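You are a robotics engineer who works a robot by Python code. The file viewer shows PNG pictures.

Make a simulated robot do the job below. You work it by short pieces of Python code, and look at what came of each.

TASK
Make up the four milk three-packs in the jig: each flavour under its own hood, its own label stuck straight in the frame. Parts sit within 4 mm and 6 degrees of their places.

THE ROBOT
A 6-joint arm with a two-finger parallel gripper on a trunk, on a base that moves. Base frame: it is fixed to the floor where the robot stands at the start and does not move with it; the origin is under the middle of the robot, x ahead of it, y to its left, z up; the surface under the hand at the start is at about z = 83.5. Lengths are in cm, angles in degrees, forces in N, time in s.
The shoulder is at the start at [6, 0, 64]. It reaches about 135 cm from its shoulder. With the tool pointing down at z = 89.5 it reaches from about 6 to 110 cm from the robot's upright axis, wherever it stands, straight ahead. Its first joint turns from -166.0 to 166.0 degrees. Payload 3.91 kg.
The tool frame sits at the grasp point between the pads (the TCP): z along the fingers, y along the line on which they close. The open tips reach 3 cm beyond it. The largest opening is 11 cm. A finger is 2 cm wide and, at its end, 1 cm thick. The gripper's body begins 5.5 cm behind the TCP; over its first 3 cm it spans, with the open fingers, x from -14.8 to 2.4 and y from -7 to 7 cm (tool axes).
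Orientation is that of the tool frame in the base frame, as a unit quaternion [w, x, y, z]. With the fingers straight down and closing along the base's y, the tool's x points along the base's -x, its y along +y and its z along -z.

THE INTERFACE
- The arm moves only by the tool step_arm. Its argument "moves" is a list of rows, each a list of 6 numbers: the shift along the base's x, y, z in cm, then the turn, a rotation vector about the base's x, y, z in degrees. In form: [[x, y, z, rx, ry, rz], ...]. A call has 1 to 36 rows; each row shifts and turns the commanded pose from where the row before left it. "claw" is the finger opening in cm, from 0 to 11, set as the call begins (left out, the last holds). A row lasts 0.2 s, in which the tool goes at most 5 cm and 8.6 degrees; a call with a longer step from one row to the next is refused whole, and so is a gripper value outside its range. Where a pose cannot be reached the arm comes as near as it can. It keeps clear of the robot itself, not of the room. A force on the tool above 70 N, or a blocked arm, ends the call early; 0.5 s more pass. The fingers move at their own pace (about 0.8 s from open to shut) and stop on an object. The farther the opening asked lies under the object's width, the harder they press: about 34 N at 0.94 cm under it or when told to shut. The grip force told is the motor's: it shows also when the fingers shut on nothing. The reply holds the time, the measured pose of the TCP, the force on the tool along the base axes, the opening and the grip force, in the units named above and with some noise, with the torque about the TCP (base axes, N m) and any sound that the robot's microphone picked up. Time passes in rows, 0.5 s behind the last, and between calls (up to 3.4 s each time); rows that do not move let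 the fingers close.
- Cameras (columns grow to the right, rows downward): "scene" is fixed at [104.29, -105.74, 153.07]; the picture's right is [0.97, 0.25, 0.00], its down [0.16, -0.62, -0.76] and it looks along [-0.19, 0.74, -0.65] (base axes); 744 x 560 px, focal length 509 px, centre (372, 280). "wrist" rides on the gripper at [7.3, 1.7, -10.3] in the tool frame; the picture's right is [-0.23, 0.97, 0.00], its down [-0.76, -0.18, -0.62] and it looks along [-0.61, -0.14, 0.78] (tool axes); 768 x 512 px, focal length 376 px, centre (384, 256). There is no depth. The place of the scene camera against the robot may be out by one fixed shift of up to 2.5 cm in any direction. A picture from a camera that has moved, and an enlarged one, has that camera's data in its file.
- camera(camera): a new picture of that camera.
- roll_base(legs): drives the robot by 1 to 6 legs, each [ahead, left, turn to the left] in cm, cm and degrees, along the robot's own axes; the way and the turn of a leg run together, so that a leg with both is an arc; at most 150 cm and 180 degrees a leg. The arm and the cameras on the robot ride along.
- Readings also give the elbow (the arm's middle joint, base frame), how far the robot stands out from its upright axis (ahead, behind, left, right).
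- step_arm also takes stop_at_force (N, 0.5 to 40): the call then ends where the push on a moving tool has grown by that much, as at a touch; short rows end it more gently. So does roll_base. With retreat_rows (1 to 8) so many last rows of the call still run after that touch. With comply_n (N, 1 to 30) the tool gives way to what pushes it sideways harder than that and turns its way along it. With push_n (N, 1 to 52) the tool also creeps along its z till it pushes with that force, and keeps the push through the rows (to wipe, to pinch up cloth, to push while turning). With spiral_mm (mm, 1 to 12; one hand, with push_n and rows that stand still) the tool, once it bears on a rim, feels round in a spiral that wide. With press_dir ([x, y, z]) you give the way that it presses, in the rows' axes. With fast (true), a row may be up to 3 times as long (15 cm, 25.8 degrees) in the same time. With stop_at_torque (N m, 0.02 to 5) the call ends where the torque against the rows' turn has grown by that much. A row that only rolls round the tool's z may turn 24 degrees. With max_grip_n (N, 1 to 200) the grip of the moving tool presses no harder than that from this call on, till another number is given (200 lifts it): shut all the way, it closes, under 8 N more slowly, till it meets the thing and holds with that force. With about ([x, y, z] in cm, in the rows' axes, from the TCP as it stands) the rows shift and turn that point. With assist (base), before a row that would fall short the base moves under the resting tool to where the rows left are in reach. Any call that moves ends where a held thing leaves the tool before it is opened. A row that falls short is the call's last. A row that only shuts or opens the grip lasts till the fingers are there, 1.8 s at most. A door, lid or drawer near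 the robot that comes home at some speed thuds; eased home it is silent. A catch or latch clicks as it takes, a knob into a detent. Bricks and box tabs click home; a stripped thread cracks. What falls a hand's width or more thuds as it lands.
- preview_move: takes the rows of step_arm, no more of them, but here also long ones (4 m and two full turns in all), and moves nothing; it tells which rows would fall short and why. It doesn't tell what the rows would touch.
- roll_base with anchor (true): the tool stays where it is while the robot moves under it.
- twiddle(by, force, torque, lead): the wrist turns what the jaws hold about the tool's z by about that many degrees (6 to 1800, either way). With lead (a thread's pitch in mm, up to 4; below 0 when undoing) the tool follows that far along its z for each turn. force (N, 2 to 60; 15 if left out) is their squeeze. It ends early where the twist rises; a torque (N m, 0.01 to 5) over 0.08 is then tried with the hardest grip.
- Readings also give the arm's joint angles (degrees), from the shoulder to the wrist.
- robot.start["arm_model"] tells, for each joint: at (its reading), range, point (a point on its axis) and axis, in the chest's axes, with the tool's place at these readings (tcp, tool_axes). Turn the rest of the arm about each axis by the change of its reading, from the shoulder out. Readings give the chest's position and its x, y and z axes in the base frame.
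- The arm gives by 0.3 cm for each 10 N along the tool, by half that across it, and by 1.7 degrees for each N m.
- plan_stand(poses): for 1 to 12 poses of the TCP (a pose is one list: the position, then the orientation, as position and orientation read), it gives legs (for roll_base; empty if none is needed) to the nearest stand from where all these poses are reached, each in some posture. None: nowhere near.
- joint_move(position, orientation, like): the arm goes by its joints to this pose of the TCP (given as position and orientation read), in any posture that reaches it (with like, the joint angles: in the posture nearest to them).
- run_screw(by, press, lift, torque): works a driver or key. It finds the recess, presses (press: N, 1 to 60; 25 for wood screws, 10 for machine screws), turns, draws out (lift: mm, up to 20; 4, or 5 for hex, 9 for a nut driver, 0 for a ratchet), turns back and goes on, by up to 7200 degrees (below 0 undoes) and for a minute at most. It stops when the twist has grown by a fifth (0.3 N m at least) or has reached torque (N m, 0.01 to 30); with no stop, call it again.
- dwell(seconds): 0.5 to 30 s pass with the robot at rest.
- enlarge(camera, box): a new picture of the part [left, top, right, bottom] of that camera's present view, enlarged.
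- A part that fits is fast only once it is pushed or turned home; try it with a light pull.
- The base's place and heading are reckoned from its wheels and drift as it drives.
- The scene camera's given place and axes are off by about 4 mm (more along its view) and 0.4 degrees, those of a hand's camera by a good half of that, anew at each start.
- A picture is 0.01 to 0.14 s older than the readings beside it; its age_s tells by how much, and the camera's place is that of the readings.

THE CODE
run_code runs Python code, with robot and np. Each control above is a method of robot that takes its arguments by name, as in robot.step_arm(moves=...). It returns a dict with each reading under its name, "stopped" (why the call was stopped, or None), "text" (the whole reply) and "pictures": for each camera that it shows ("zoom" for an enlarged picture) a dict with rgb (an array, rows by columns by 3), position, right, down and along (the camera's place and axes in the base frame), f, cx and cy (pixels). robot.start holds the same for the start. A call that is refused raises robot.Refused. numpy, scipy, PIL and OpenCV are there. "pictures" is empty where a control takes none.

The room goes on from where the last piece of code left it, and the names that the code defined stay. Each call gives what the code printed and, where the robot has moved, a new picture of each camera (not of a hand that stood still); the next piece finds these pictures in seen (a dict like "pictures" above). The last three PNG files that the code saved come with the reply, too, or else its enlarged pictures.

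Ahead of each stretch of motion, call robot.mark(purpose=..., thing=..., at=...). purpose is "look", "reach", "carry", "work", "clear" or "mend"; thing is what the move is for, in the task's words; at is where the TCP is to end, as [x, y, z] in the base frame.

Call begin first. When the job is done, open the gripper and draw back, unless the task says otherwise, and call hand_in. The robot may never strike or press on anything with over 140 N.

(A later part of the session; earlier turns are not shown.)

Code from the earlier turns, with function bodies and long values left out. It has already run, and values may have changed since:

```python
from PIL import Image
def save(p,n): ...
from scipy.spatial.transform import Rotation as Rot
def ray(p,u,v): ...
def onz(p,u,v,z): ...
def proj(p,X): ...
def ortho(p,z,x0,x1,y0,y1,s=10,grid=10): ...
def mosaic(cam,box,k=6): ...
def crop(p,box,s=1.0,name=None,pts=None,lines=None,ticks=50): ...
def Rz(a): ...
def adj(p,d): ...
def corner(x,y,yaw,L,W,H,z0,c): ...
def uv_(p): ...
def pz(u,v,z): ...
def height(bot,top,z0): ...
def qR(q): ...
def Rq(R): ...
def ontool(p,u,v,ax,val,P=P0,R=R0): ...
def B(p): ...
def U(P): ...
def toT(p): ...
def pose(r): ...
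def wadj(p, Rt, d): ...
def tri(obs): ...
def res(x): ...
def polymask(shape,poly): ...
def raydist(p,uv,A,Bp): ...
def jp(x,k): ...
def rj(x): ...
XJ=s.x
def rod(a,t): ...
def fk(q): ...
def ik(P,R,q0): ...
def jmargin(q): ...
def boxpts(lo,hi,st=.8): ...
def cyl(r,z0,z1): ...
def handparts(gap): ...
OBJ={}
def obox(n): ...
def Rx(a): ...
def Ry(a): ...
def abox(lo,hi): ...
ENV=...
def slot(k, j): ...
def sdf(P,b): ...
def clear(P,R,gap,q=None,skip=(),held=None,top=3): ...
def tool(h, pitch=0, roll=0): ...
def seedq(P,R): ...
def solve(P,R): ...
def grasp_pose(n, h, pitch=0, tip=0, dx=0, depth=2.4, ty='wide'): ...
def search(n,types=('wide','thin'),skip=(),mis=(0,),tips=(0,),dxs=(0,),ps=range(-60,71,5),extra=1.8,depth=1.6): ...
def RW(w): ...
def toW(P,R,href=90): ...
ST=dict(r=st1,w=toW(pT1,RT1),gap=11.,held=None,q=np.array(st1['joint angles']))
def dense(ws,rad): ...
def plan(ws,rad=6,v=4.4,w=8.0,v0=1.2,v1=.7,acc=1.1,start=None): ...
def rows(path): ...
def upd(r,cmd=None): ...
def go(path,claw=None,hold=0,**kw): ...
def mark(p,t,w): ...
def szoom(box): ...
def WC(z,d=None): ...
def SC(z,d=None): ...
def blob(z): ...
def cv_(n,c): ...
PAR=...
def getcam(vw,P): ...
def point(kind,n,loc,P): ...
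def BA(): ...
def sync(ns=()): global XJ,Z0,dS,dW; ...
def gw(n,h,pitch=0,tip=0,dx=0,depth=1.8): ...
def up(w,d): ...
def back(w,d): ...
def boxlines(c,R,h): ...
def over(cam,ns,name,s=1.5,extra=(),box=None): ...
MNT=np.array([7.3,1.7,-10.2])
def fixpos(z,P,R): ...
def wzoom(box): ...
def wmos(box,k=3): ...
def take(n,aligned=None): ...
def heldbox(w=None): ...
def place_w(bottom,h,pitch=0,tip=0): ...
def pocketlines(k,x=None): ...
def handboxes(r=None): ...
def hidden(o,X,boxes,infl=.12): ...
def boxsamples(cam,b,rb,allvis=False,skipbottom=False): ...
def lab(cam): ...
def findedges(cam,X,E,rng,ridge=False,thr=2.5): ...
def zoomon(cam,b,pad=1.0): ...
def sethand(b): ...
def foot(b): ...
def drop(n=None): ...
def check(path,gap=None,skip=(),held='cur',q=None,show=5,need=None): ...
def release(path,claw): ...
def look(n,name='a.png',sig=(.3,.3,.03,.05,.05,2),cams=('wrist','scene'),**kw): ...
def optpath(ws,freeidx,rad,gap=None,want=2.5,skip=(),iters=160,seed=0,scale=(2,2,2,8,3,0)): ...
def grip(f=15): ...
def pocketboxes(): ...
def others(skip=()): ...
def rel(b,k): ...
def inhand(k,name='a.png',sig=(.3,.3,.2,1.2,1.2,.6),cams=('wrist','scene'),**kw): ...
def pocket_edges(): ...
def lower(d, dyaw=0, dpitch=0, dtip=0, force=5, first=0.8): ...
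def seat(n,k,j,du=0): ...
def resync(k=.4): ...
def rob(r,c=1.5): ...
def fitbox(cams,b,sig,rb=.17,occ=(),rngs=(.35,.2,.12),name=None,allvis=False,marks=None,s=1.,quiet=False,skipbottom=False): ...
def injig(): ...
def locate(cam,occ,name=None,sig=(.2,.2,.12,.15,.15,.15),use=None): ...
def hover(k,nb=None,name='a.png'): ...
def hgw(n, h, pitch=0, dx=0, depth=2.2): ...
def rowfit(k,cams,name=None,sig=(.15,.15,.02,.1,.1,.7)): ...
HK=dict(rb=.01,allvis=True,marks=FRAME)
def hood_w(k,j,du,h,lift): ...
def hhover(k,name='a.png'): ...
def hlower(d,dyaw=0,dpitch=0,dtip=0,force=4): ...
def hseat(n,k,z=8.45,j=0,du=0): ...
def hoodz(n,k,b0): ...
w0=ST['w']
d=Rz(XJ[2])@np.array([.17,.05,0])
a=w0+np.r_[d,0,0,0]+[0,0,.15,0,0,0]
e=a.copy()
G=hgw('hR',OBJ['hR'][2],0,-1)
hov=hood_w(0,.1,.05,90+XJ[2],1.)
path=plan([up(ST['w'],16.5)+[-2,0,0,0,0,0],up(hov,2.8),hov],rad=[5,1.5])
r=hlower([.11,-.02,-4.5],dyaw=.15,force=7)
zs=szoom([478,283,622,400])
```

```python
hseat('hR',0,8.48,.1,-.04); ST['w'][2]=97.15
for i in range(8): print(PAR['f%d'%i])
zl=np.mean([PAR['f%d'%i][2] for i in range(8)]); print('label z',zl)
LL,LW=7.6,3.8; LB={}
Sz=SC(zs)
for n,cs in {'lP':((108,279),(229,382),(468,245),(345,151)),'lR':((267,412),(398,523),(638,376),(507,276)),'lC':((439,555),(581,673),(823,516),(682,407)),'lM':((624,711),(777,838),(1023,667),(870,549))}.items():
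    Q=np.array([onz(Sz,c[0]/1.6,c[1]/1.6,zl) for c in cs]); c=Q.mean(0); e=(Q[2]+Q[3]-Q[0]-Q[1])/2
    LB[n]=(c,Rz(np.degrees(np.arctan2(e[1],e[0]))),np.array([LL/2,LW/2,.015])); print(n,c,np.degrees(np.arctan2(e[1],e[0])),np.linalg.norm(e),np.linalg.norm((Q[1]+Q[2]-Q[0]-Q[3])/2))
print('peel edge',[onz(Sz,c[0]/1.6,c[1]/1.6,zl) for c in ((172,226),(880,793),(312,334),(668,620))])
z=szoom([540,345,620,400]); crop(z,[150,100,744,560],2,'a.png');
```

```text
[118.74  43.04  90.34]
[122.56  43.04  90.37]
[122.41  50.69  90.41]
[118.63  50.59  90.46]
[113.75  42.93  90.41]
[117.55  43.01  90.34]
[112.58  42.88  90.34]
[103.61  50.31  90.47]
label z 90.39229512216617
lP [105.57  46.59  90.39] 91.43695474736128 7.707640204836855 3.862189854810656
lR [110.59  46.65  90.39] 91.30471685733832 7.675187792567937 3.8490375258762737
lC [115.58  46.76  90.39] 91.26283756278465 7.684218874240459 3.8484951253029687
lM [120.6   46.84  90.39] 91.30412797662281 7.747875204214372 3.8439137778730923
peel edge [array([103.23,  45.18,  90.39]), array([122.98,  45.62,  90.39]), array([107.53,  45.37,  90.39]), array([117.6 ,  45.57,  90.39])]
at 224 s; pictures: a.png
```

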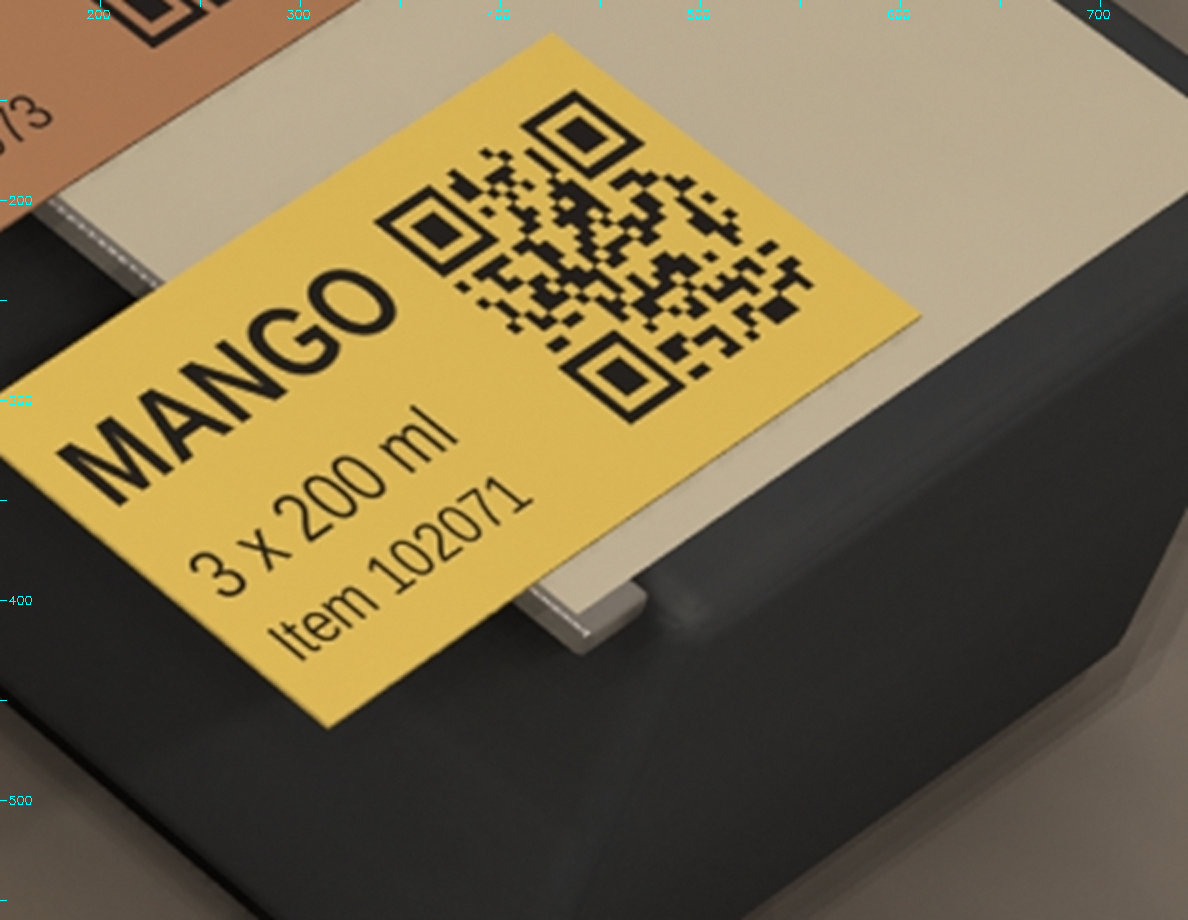

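```python
LL,LW=7.62,3.81
for n in LB: LB[n]=(LB[n][0],Rz(91.3),np.array([LL/2,LW/2,.015]))
ENV['disp']=(np.array([113,50.6,87.]),Rz(1.3),np.array([10.6,5.15,3.38]))
def lgw(n,h_above,back_=2.72):   # finger tips h_above over the label, fingers back_ from its middle toward the free end
    c,R,h=LB[n]; p=c-R[:,0]*back_; return np.array([p[0],p[1],p[2]+3+h_above,np.degrees(np.arctan2(R[1,0],R[0,0])),0,0])
pre=lgw('lM',3.)
path=plan([up(ST['w'],6.),[100,30,103,91,0,0],up(pre,3),pre],rad=[2,12,2.5]); check(path,gap=6.8,need=.3,show=6)
mark('reach','mango label',lgw('lM',-.3)); r=release(path,6.8); assert not r['stopped']; resync()
def lfit(n,name='a.png',cams=('wrist','scene'),sig=(.3,.3,.2,.3,.3,.8),b=None,**kw):
    b=LB[n] if b is None else b; C=[zoomon(c,b,1.5) for c in cams]
    b=fitbox(C,b,sig,rb=.001,occ=handboxes(),name=name,**kw); P,R=pose(ST['r']); print(n,b[0],'in tool',R.T@(b[0]-P),'axes',np.degrees(Rot.from_matrix(R.T@b[1]@np.diag([-1.,1,-1])).as_rotvec())); return b
b=lfit('lM'); b=lfit('lM',name='b.png',cams=('wrist',))
```

```text
rows 20 joint margin 27 dq/row 6 q [ 29.   3.   0.  98.   0.  79. -30.] [(0.41, 'hR', 'fing', 1), (0.78, 'R3', 'fing', 1), (0.79, 'R1', 'fing', 1), (1.8, 'hM', 'fing', 1), (2.16, 'R2', 'fing', 1), (2.31, 'M1', 'fing', 1)]
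t 230.3 at [120.83  44.11  96.38  91.03   0.1    0.21] err [ 0.17 -0.01 -0.01 -0.27  0.1   0.21] F [ 0.11  0.77 -0.1 ] T [ 0.    0.   -0.02] gap 6.87 0.1 stop None {"joints allow a turn about the tool's z of": [200.0, -140.0]}
fit [ 0.15 -0.08  0.2   0.04  0.15 -0.17] n [42, 19] med mm 0.07 inl 0.98
lM [120.68  47.    90.6 ] in tool [-2.88  0.08  5.79] axes [ 0.17  0.24 -0.1 ]
fit [ 0.2  -0.1   0.11 -0.01 -0.14 -0.21] n [42] med mm 0.06 inl 1.00
lM [120.69  47.05  90.5 ] in tool [-2.93  0.07  5.89] axes [ 0.22 -0.04 -0.06]
at 230 s; pictures: scene, wrist, a.png, b.png
```

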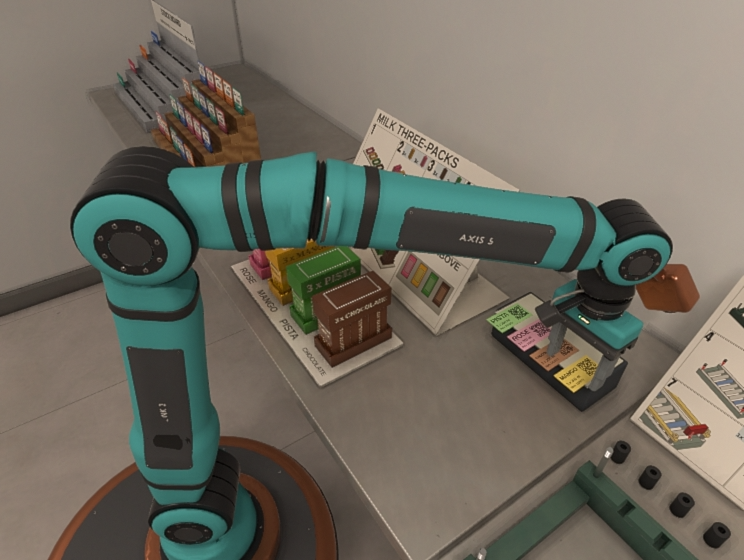

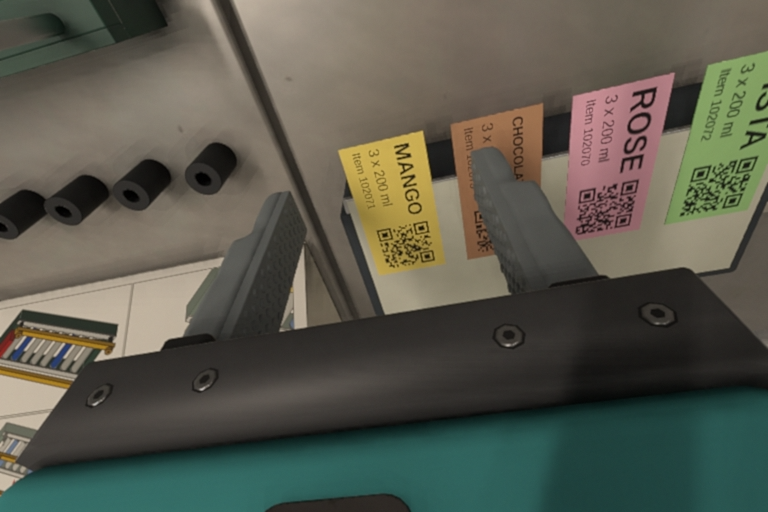

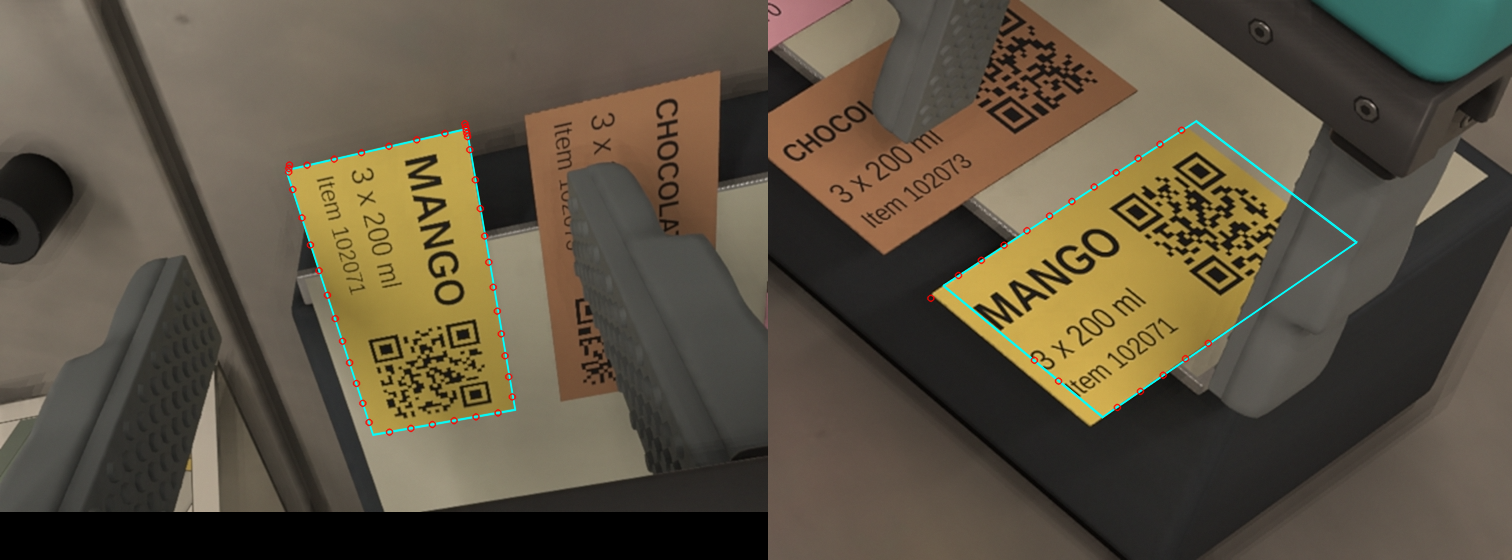

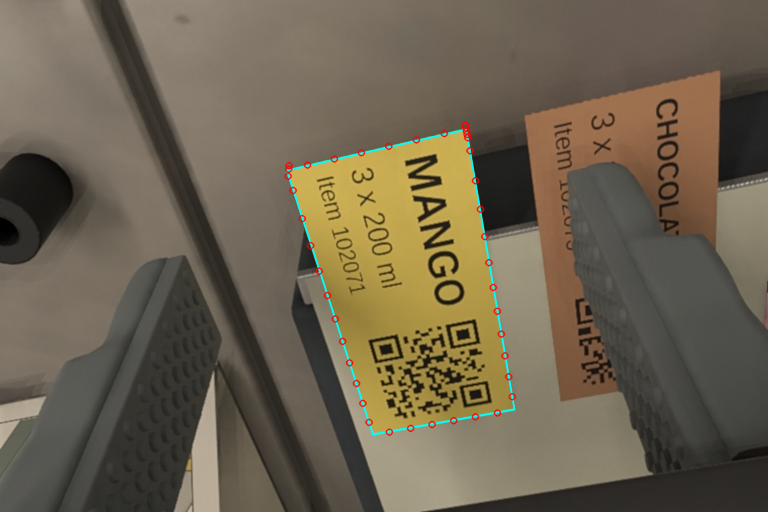

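```python
LB['lM']=b
w=ST['w']+np.r_[0,.13,-2.5,0,0,0]
r=go(plan([w],v=1.4,v1=.4),claw=4.08); resync(.3)
b=lfit('lM',name='b.png',cams=('wrist',))
def fingerlines(r=None):
    r=ST['r'] if r is None else r; P,R=pose(r); g=r['finger_gap']/2; L=[]
    for s in(-1,1):
        q=[P+R@np.array(p) for p in ((1,s*g,3),(-1,s*g,3),(-1,s*(g+1),3),(1,s*(g+1),3))]; L+=[(q[i],q[(i+1)%4]) for i in range(4)]+[(q[i],q[i]-R[:,2]*2) for i in range(4)]
    return L
zw=WC(wzoom([280,100,520,270])); over(zw,[],'a.png',extra=fingerlines(),s=1.6)
zs=SC(szoom([535,335,630,405])); over(zs,[],'c.png',extra=fingerlines(),s=1.5)
```

```text
t 231.6 at [120.81  44.18  93.79  91.39   0.36  -0.04] err [ 0.08 -0.06 -0.1   0.2   0.32 -0.12] F [ 0.45 -0.94  0.8 ] T [-0.04  0.    0.03] gap 5.04 0.1 stop None {"joints allow a turn about the tool's z of": [200.0, -140.0]}
fit [-0.    0.06 -0.05 -0.01 -0.02 -0.08] n [32] med mm 0.03 inl 1.00
lM [120.63  47.05  90.45] in tool [-2.84  0.11  3.36] axes [-0.02  0.2   0.39]
at 232 s; pictures: scene, wrist, b.png, a.png, c.png
```

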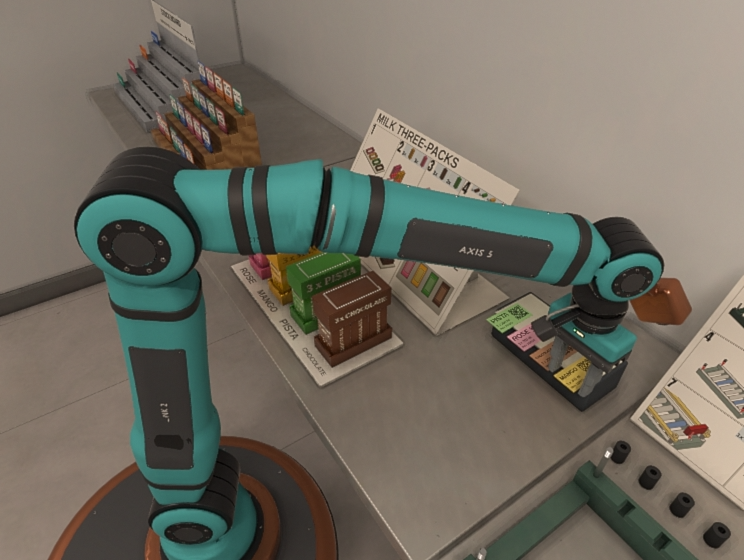

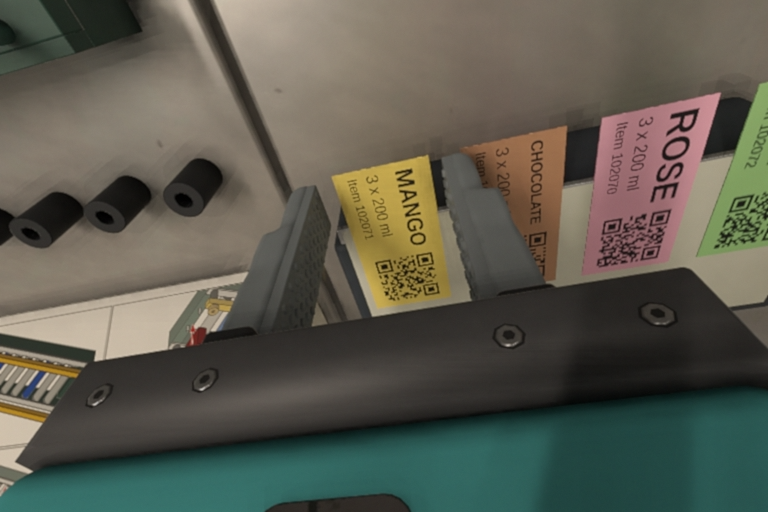

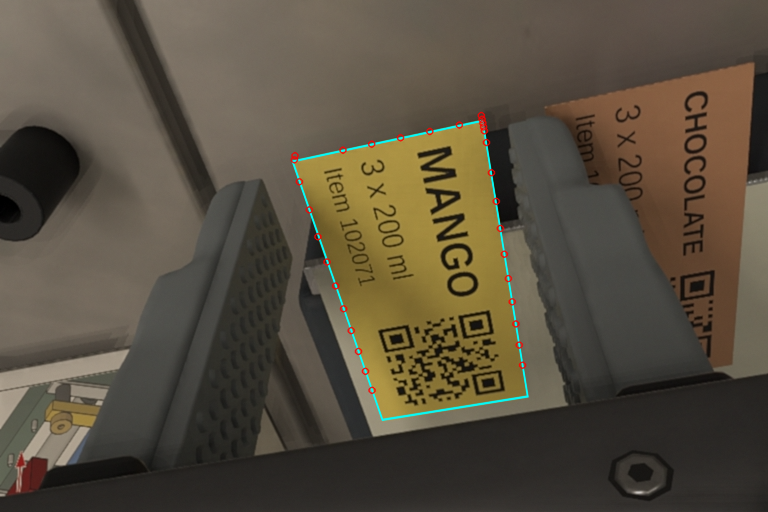

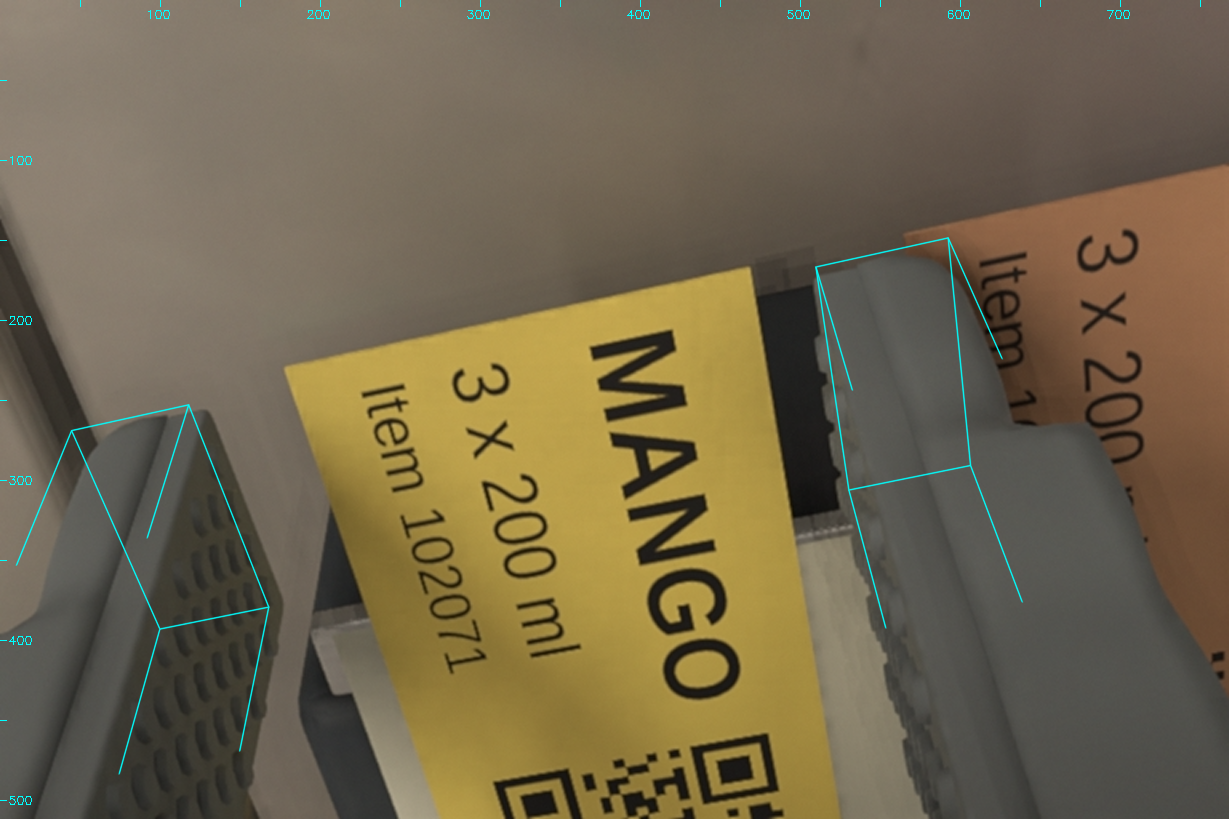

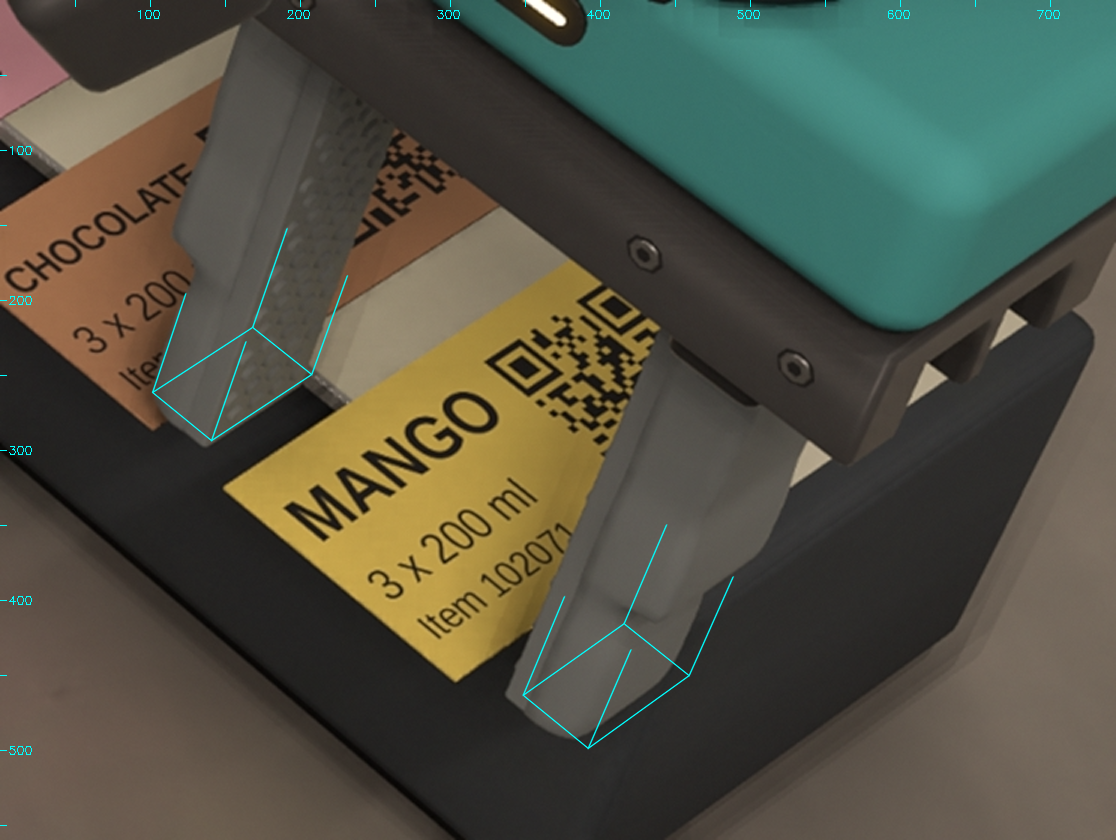

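```python
rr=dict(ST['r']); rr['finger_gap']=4.08
zw=WC(wzoom([280,100,520,270])); over(zw,[],'a.png',extra=fingerlines(rr),s=1.6)
```

```text
at 232 s; pictures: a.png
```

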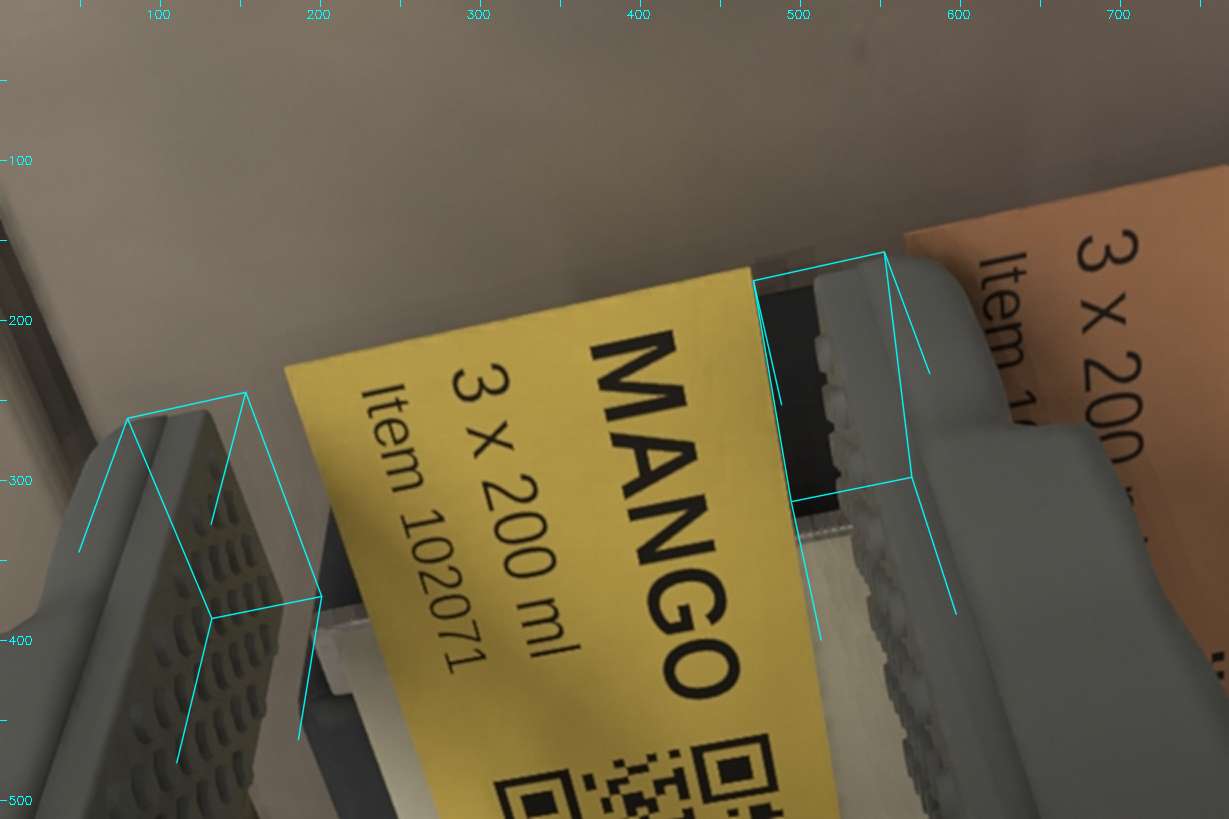

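```python
w=ST['w']+np.r_[-.04,0,0,-.3,0,0]
r=go(np.array([ST['w'],w]),claw=4.08,hold=2,max_grip_n=200); resync(.3)
b=lfit('lM',name=None,cams=('wrist',))
zw=WC(wzoom([280,100,520,270])); over(zw,[],'a.png',extra=fingerlines(),s=1.6)
```

```text
t 232.8 at [120.6   44.12  93.75  91.39   0.2    0.16] err [-0.11 -0.11 -0.11  0.44  0.07  0.11] F [ 0.26 -0.44 -0.5 ] T [-0.02  0.01  0.01] gap 4.13 0.0 stop None {'mean force': [0.12, -0.05, 0.08], "joints allow a turn about the tool's z of": [200.0, -140.0]}
fit [-0.22  0.06  0.25 -0.03 -0.01 -0.19] n [25] med mm 0.05 inl 0.80
lM [120.63  46.82  90.75] in tool [-2.69 -0.1   3.01] axes [0.2  0.05 0.49]
at 233 s; pictures: scene, wrist, a.png
```

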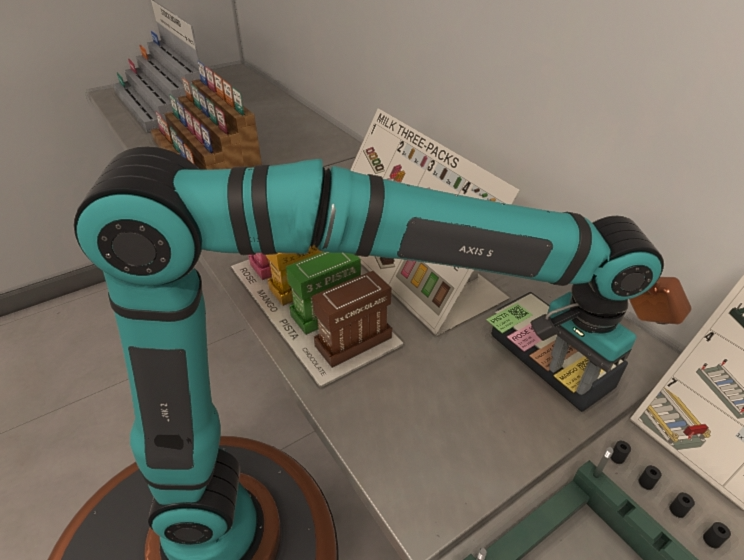

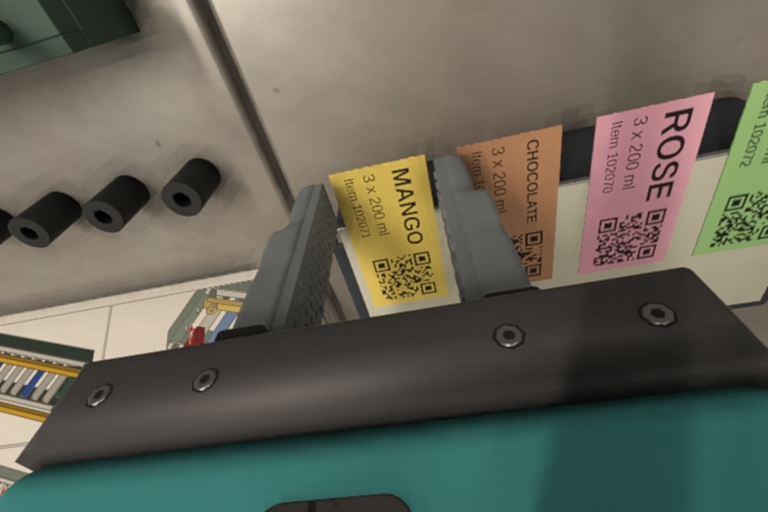

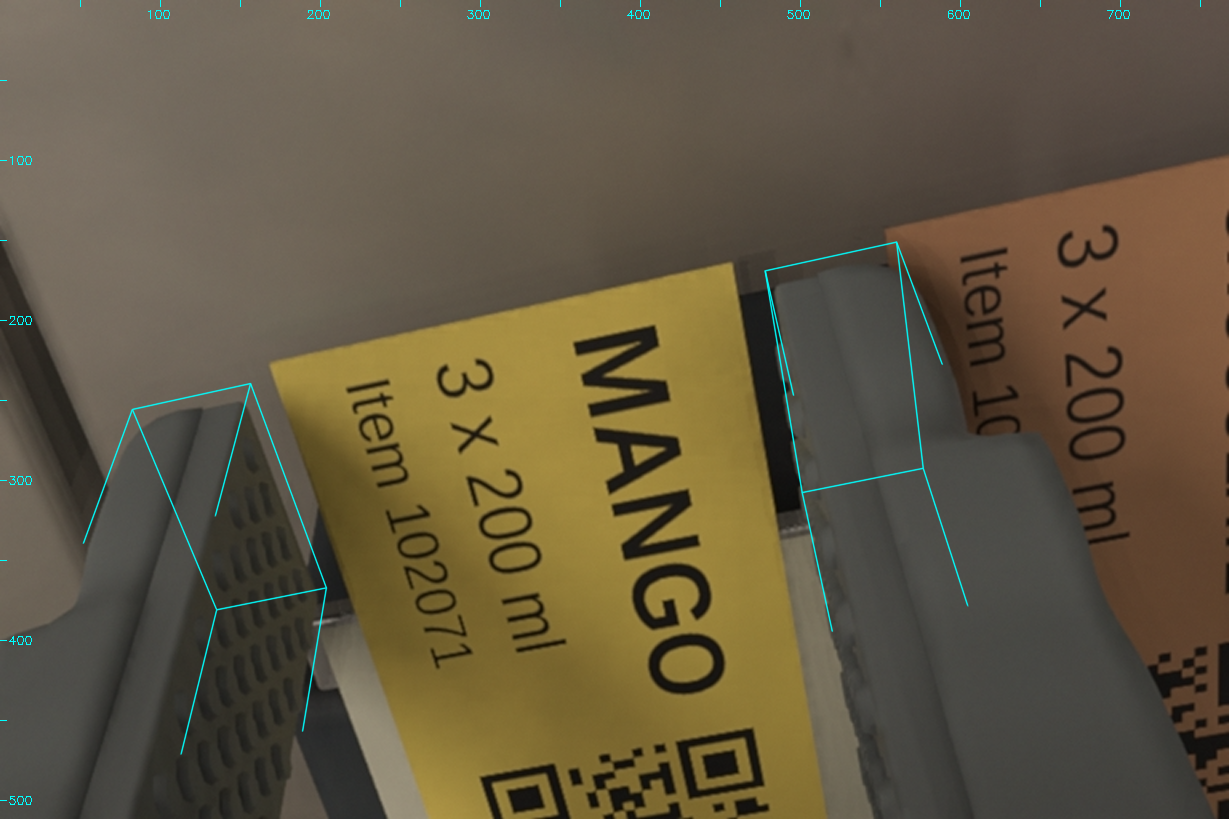

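```python
CT_=np.array([[-0.2276,0.9738,-0.0003],[0,0,0],[-0.6068,-0.1416,0.7822]]); CT_[2]/=np.linalg.norm(CT_[2]); CT_[0]-=CT_[2]*(CT_[0]@CT_[2]); CT_[0]/=np.linalg.norm(CT_[0]); CT_[1]=np.cross(CT_[2],CT_[0])
def fixpos(z,P,R):
    z['position']=P+R@MNT; z['Rt']=R; z['Pt']=P; z['right'],z['down'],z['along']=R@CT_[0],R@CT_[1],R@CT_[2]; return z
w0=ST['w']; w=w0+np.r_[.08,0,-.66,0,0,0]; a=w.copy(); a[2]=w0[2]-.1
r=go(np.array([w0,a,(a+w)/2,w]),stop_at_force=2); resync(1 if r['stopped'] else .3)
b=lfit('lM',name=None,cams=('wrist',),b=LB['lM'])
zw=WC(wzoom([280,100,520,270])); over(zw,[],'a.png',extra=fingerlines(),s=1.6)
zs=SC(szoom([535,335,630,405])); crop(zs,[0,0,744,560],1.5,'c.png');
```

```text
t 233.8 at [120.74  44.2   93.15  91.39   0.2    0.16] err [-0.02  0.   -0.02  0.31  0.05  0.08] F [-0.1  -0.49  0.  ] T [ 0.01 -0.04  0.02] gap 4.13 0.1 stop None {"joints allow a turn about the tool's z of": [200.0, -140.0]}
fit [-0.06  0.13 -0.11 -0.02 -0.02 -0.23] n [19] med mm 0.05 inl 1.00
lM [120.56  46.98  90.39] in tool [-2.78  0.1   2.77] axes [0.19 0.05 0.53]
at 234 s; pictures: scene, wrist, a.png, c.png
```

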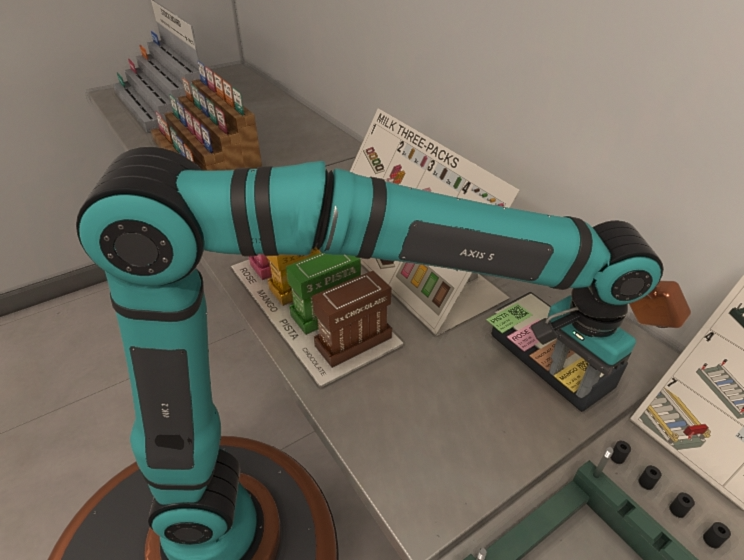

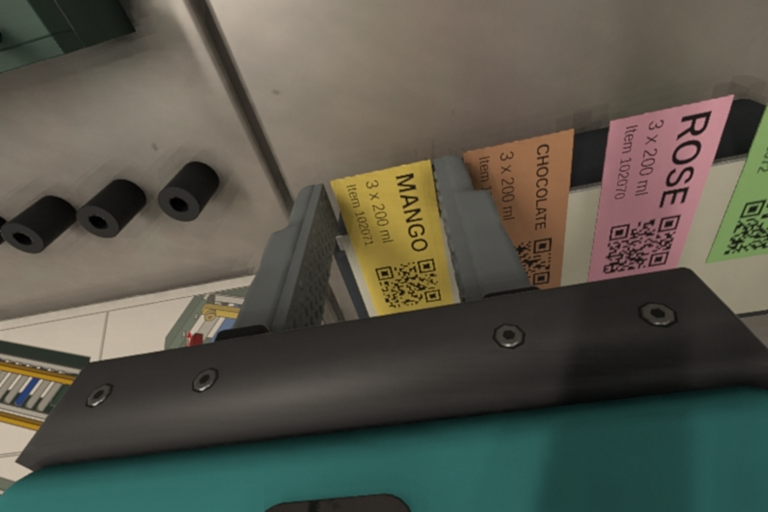

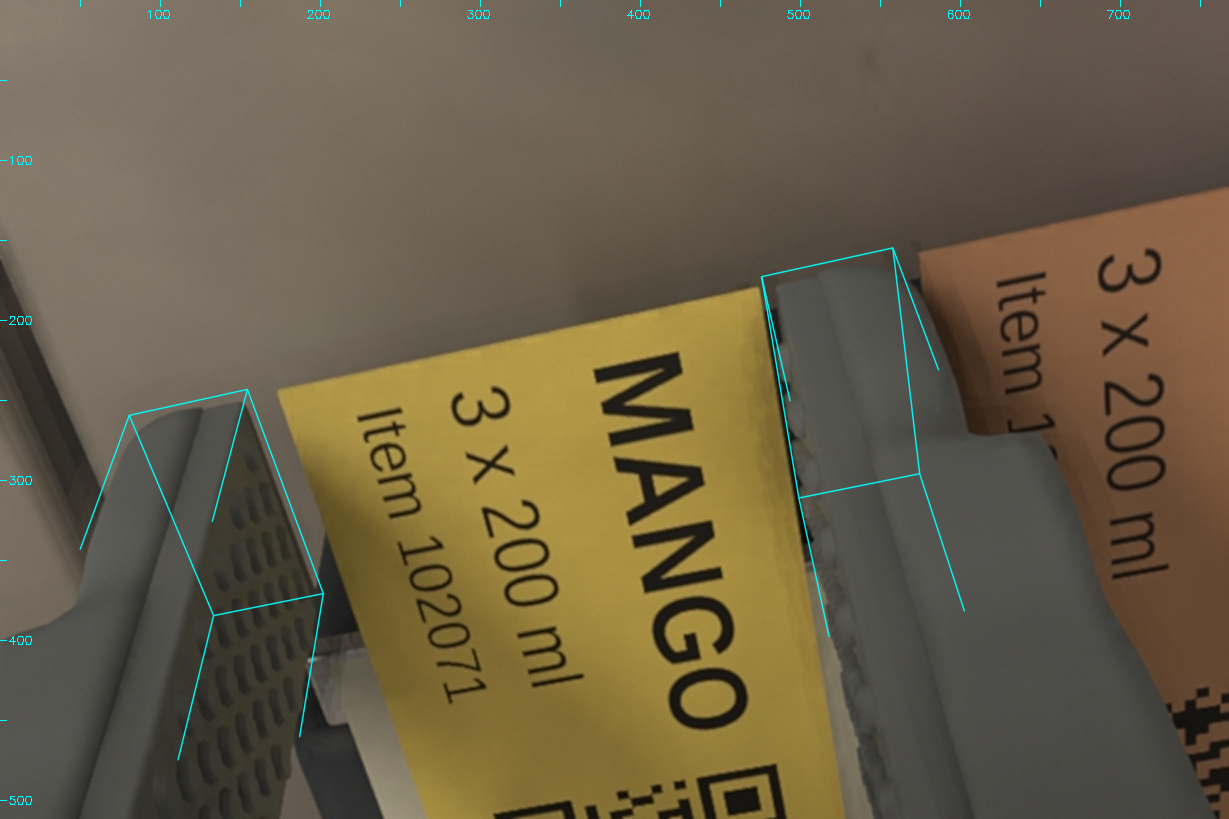

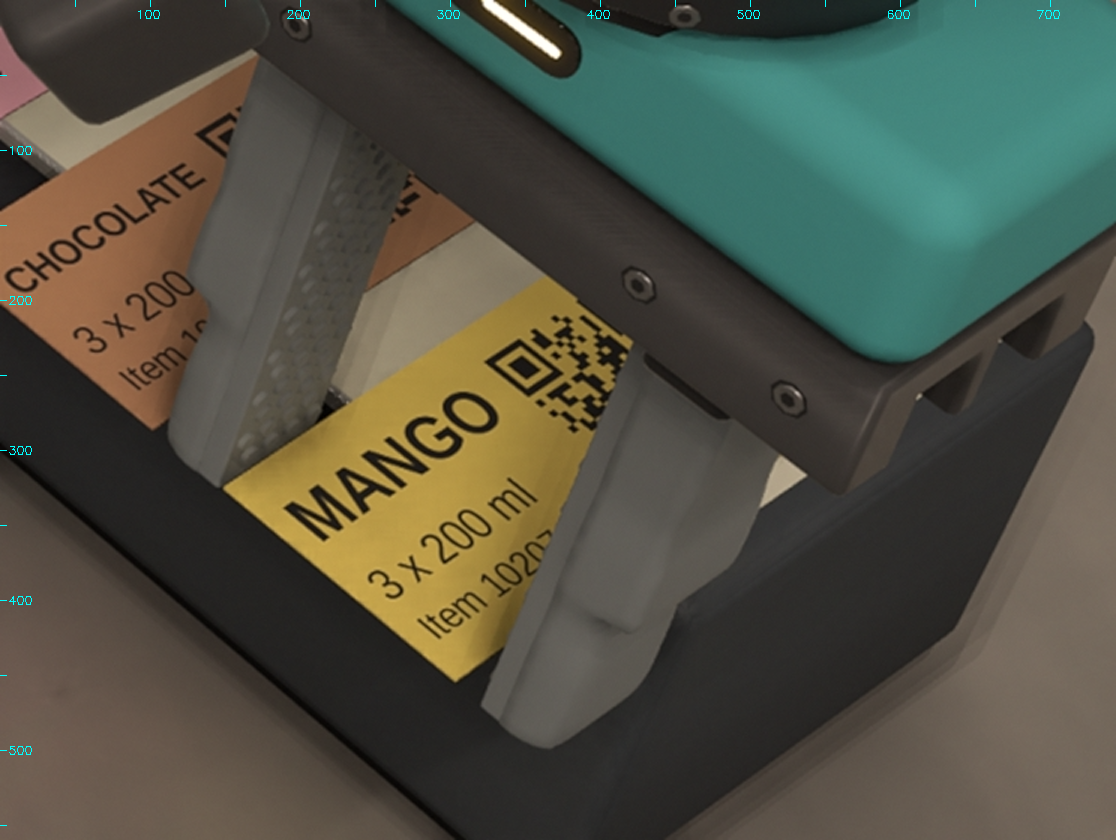

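```python
w0=ST['w']; w=w0+np.r_[-.04,0,-.1,0,0,0]
r=go(np.array([w0,w]),claw=3.55,hold=4,max_grip_n=4); resync(.3)
b=lfit('lM',name=None,cams=('wrist',),b=LB['lM'])
zw=WC(wzoom([280,100,520,320])); crop(zw,[0,0,768,512],1.5,'a.png')
zs=SC(szoom([535,335,630,405])); crop(zs,[0,0,744,560],1.3,'c.png');
```

```text
t 235.2 at [120.57  44.1   93.17  91.29   0.46   0.17] err [-0.14 -0.09  0.11  0.11  0.29  0.06] F [ 0.31 -0.8   1.3 ] T [-0.05  0.04 -0.04] gap 3.8 4.0 stop None {'mean force': [-0.32, -1.01, 0.5], "joints allow a turn about the tool's z of": [200.0, -140.0]}
fit [-0.53  0.06  0.69 -0.08  0.   -1.45] n [19] med mm 0.21 inl 0.95
lM [120.64  46.52  91.19] in tool [-2.4  -0.13  2.  ] axes [0.26 0.32 1.65]
at 235 s; pictures: scene, wrist, a.png, c.png
```

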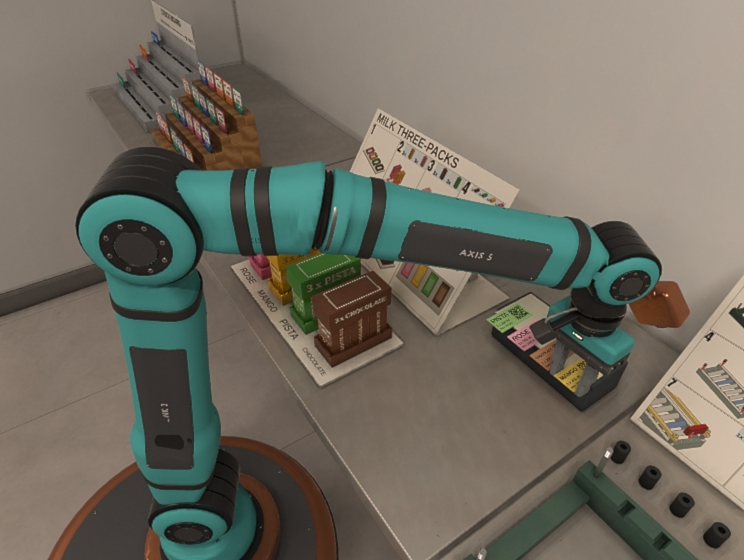

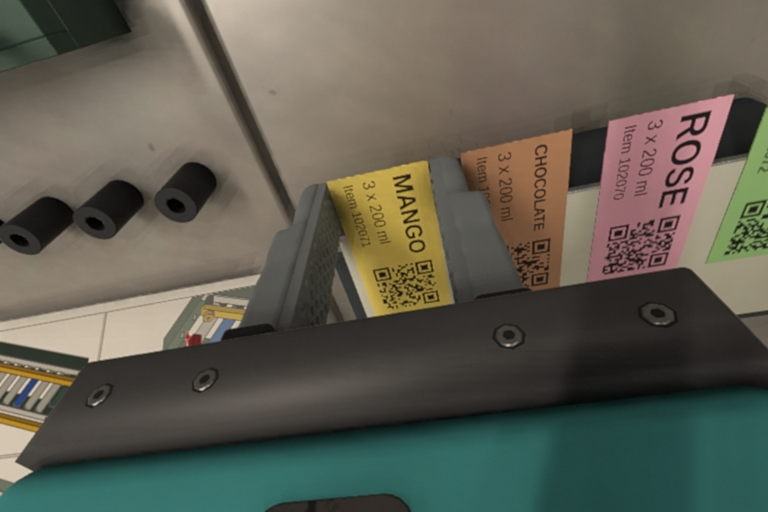

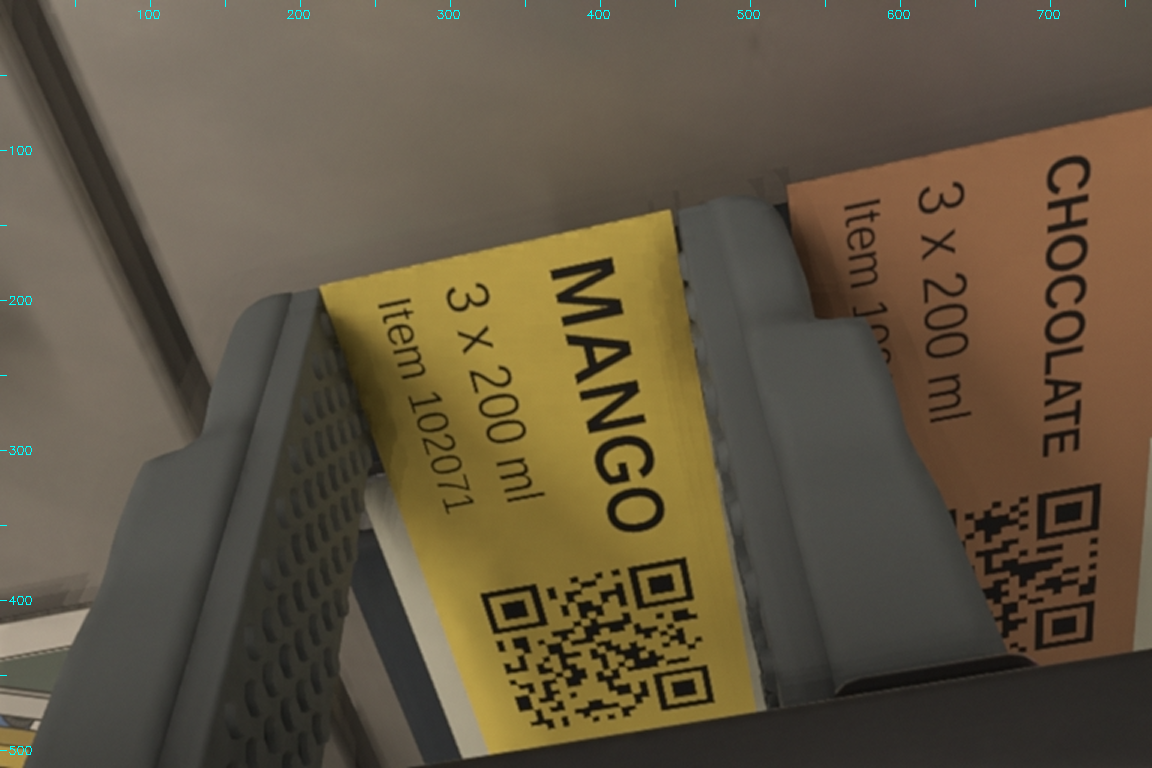

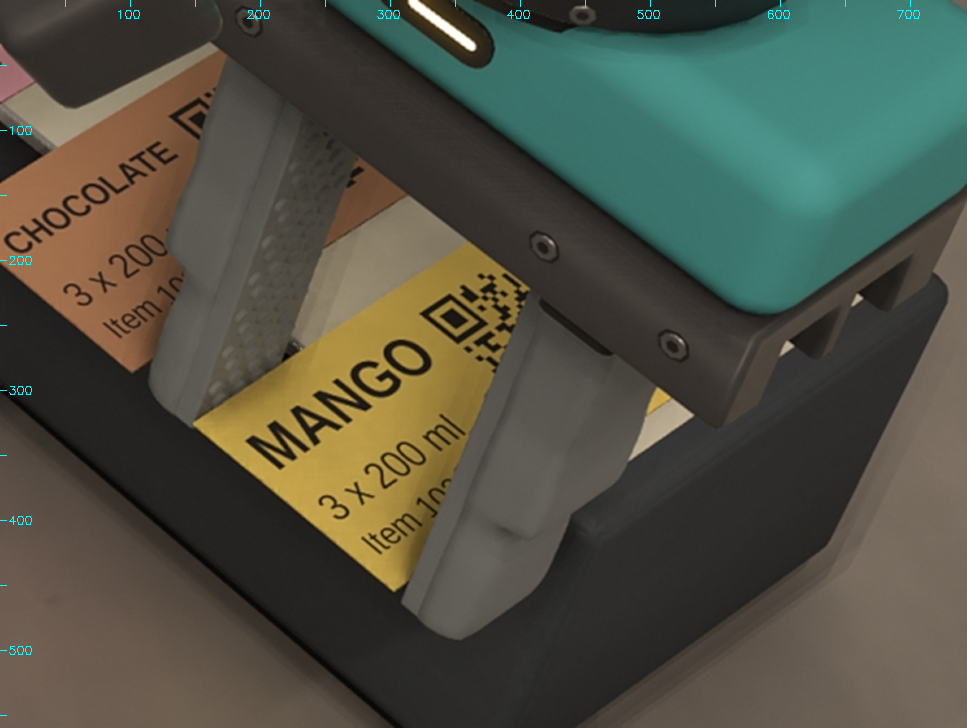

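```python
w0=ST['w']; w=w0+np.r_[0,0,.7,0,0,0]
mark('carry','mango label',w)
r=go(np.linspace(w0,w,6),hold=2); resync(.3); print(r['text'])
zw=WC(wzoom([280,100,520,320])); crop(zw,[0,0,768,512],1.5,'a.png')
zs=SC(szoom([535,335,630,405])); crop(zs,[0,0,744,560],1.3,'c.png');
```

```text
t 236.9 at [120.73  44.32  93.75  91.13   0.15   0.06] err None F [1.   0.09 0.2 ] T [ 0.01 -0.03 -0.01] gap 3.55 0.3 stop stopped in row 7: the held thing left the tool; the commanded pose is now the measured one {'mean force': [0.83, -1.65, 0.08], "joints allow a turn about the tool's z of": [200.0, -140.0], 'stopped in row 7': 'the held thing left the tool; the commanded pose is now the measured one'}
time: 236.9
position: [119.38, -47.85, 93.75]
orientation: [0.001, -0.416, 0.91, 0.001]
ft_force: [0.8, -0.6, 0.2]
mean force: [0.83, -1.65, 0.08]
ft_torque: [-0.01, -0.03, -0.01]
finger_gap: 3.55
finger_force: 0.3
joint angles: [28.5, 3.0, 0.0, 100.7, 0.1, 76.0, -29.9]
elbow: [67.53, -66.34, 122.94]
joints allow a turn about the tool's z of: [200.0, -140.0]
robot x, y, heading: [56.71, -73.07, 48.0]
stands out: [75.9, 30.5, 30.5, 37.0]
chest position: [60.65, -68.58, 63.91]
chest axes: [[0.6707, 0.7417, -0.003], [-0.7417, 0.6707, 0.0011], [0.0028, 0.0014, 1.0]]
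stopped in row 7: the held thing left the tool; the commanded pose is now the measured one
at 237 s; pictures: scene, wrist, a.png, c.png
```

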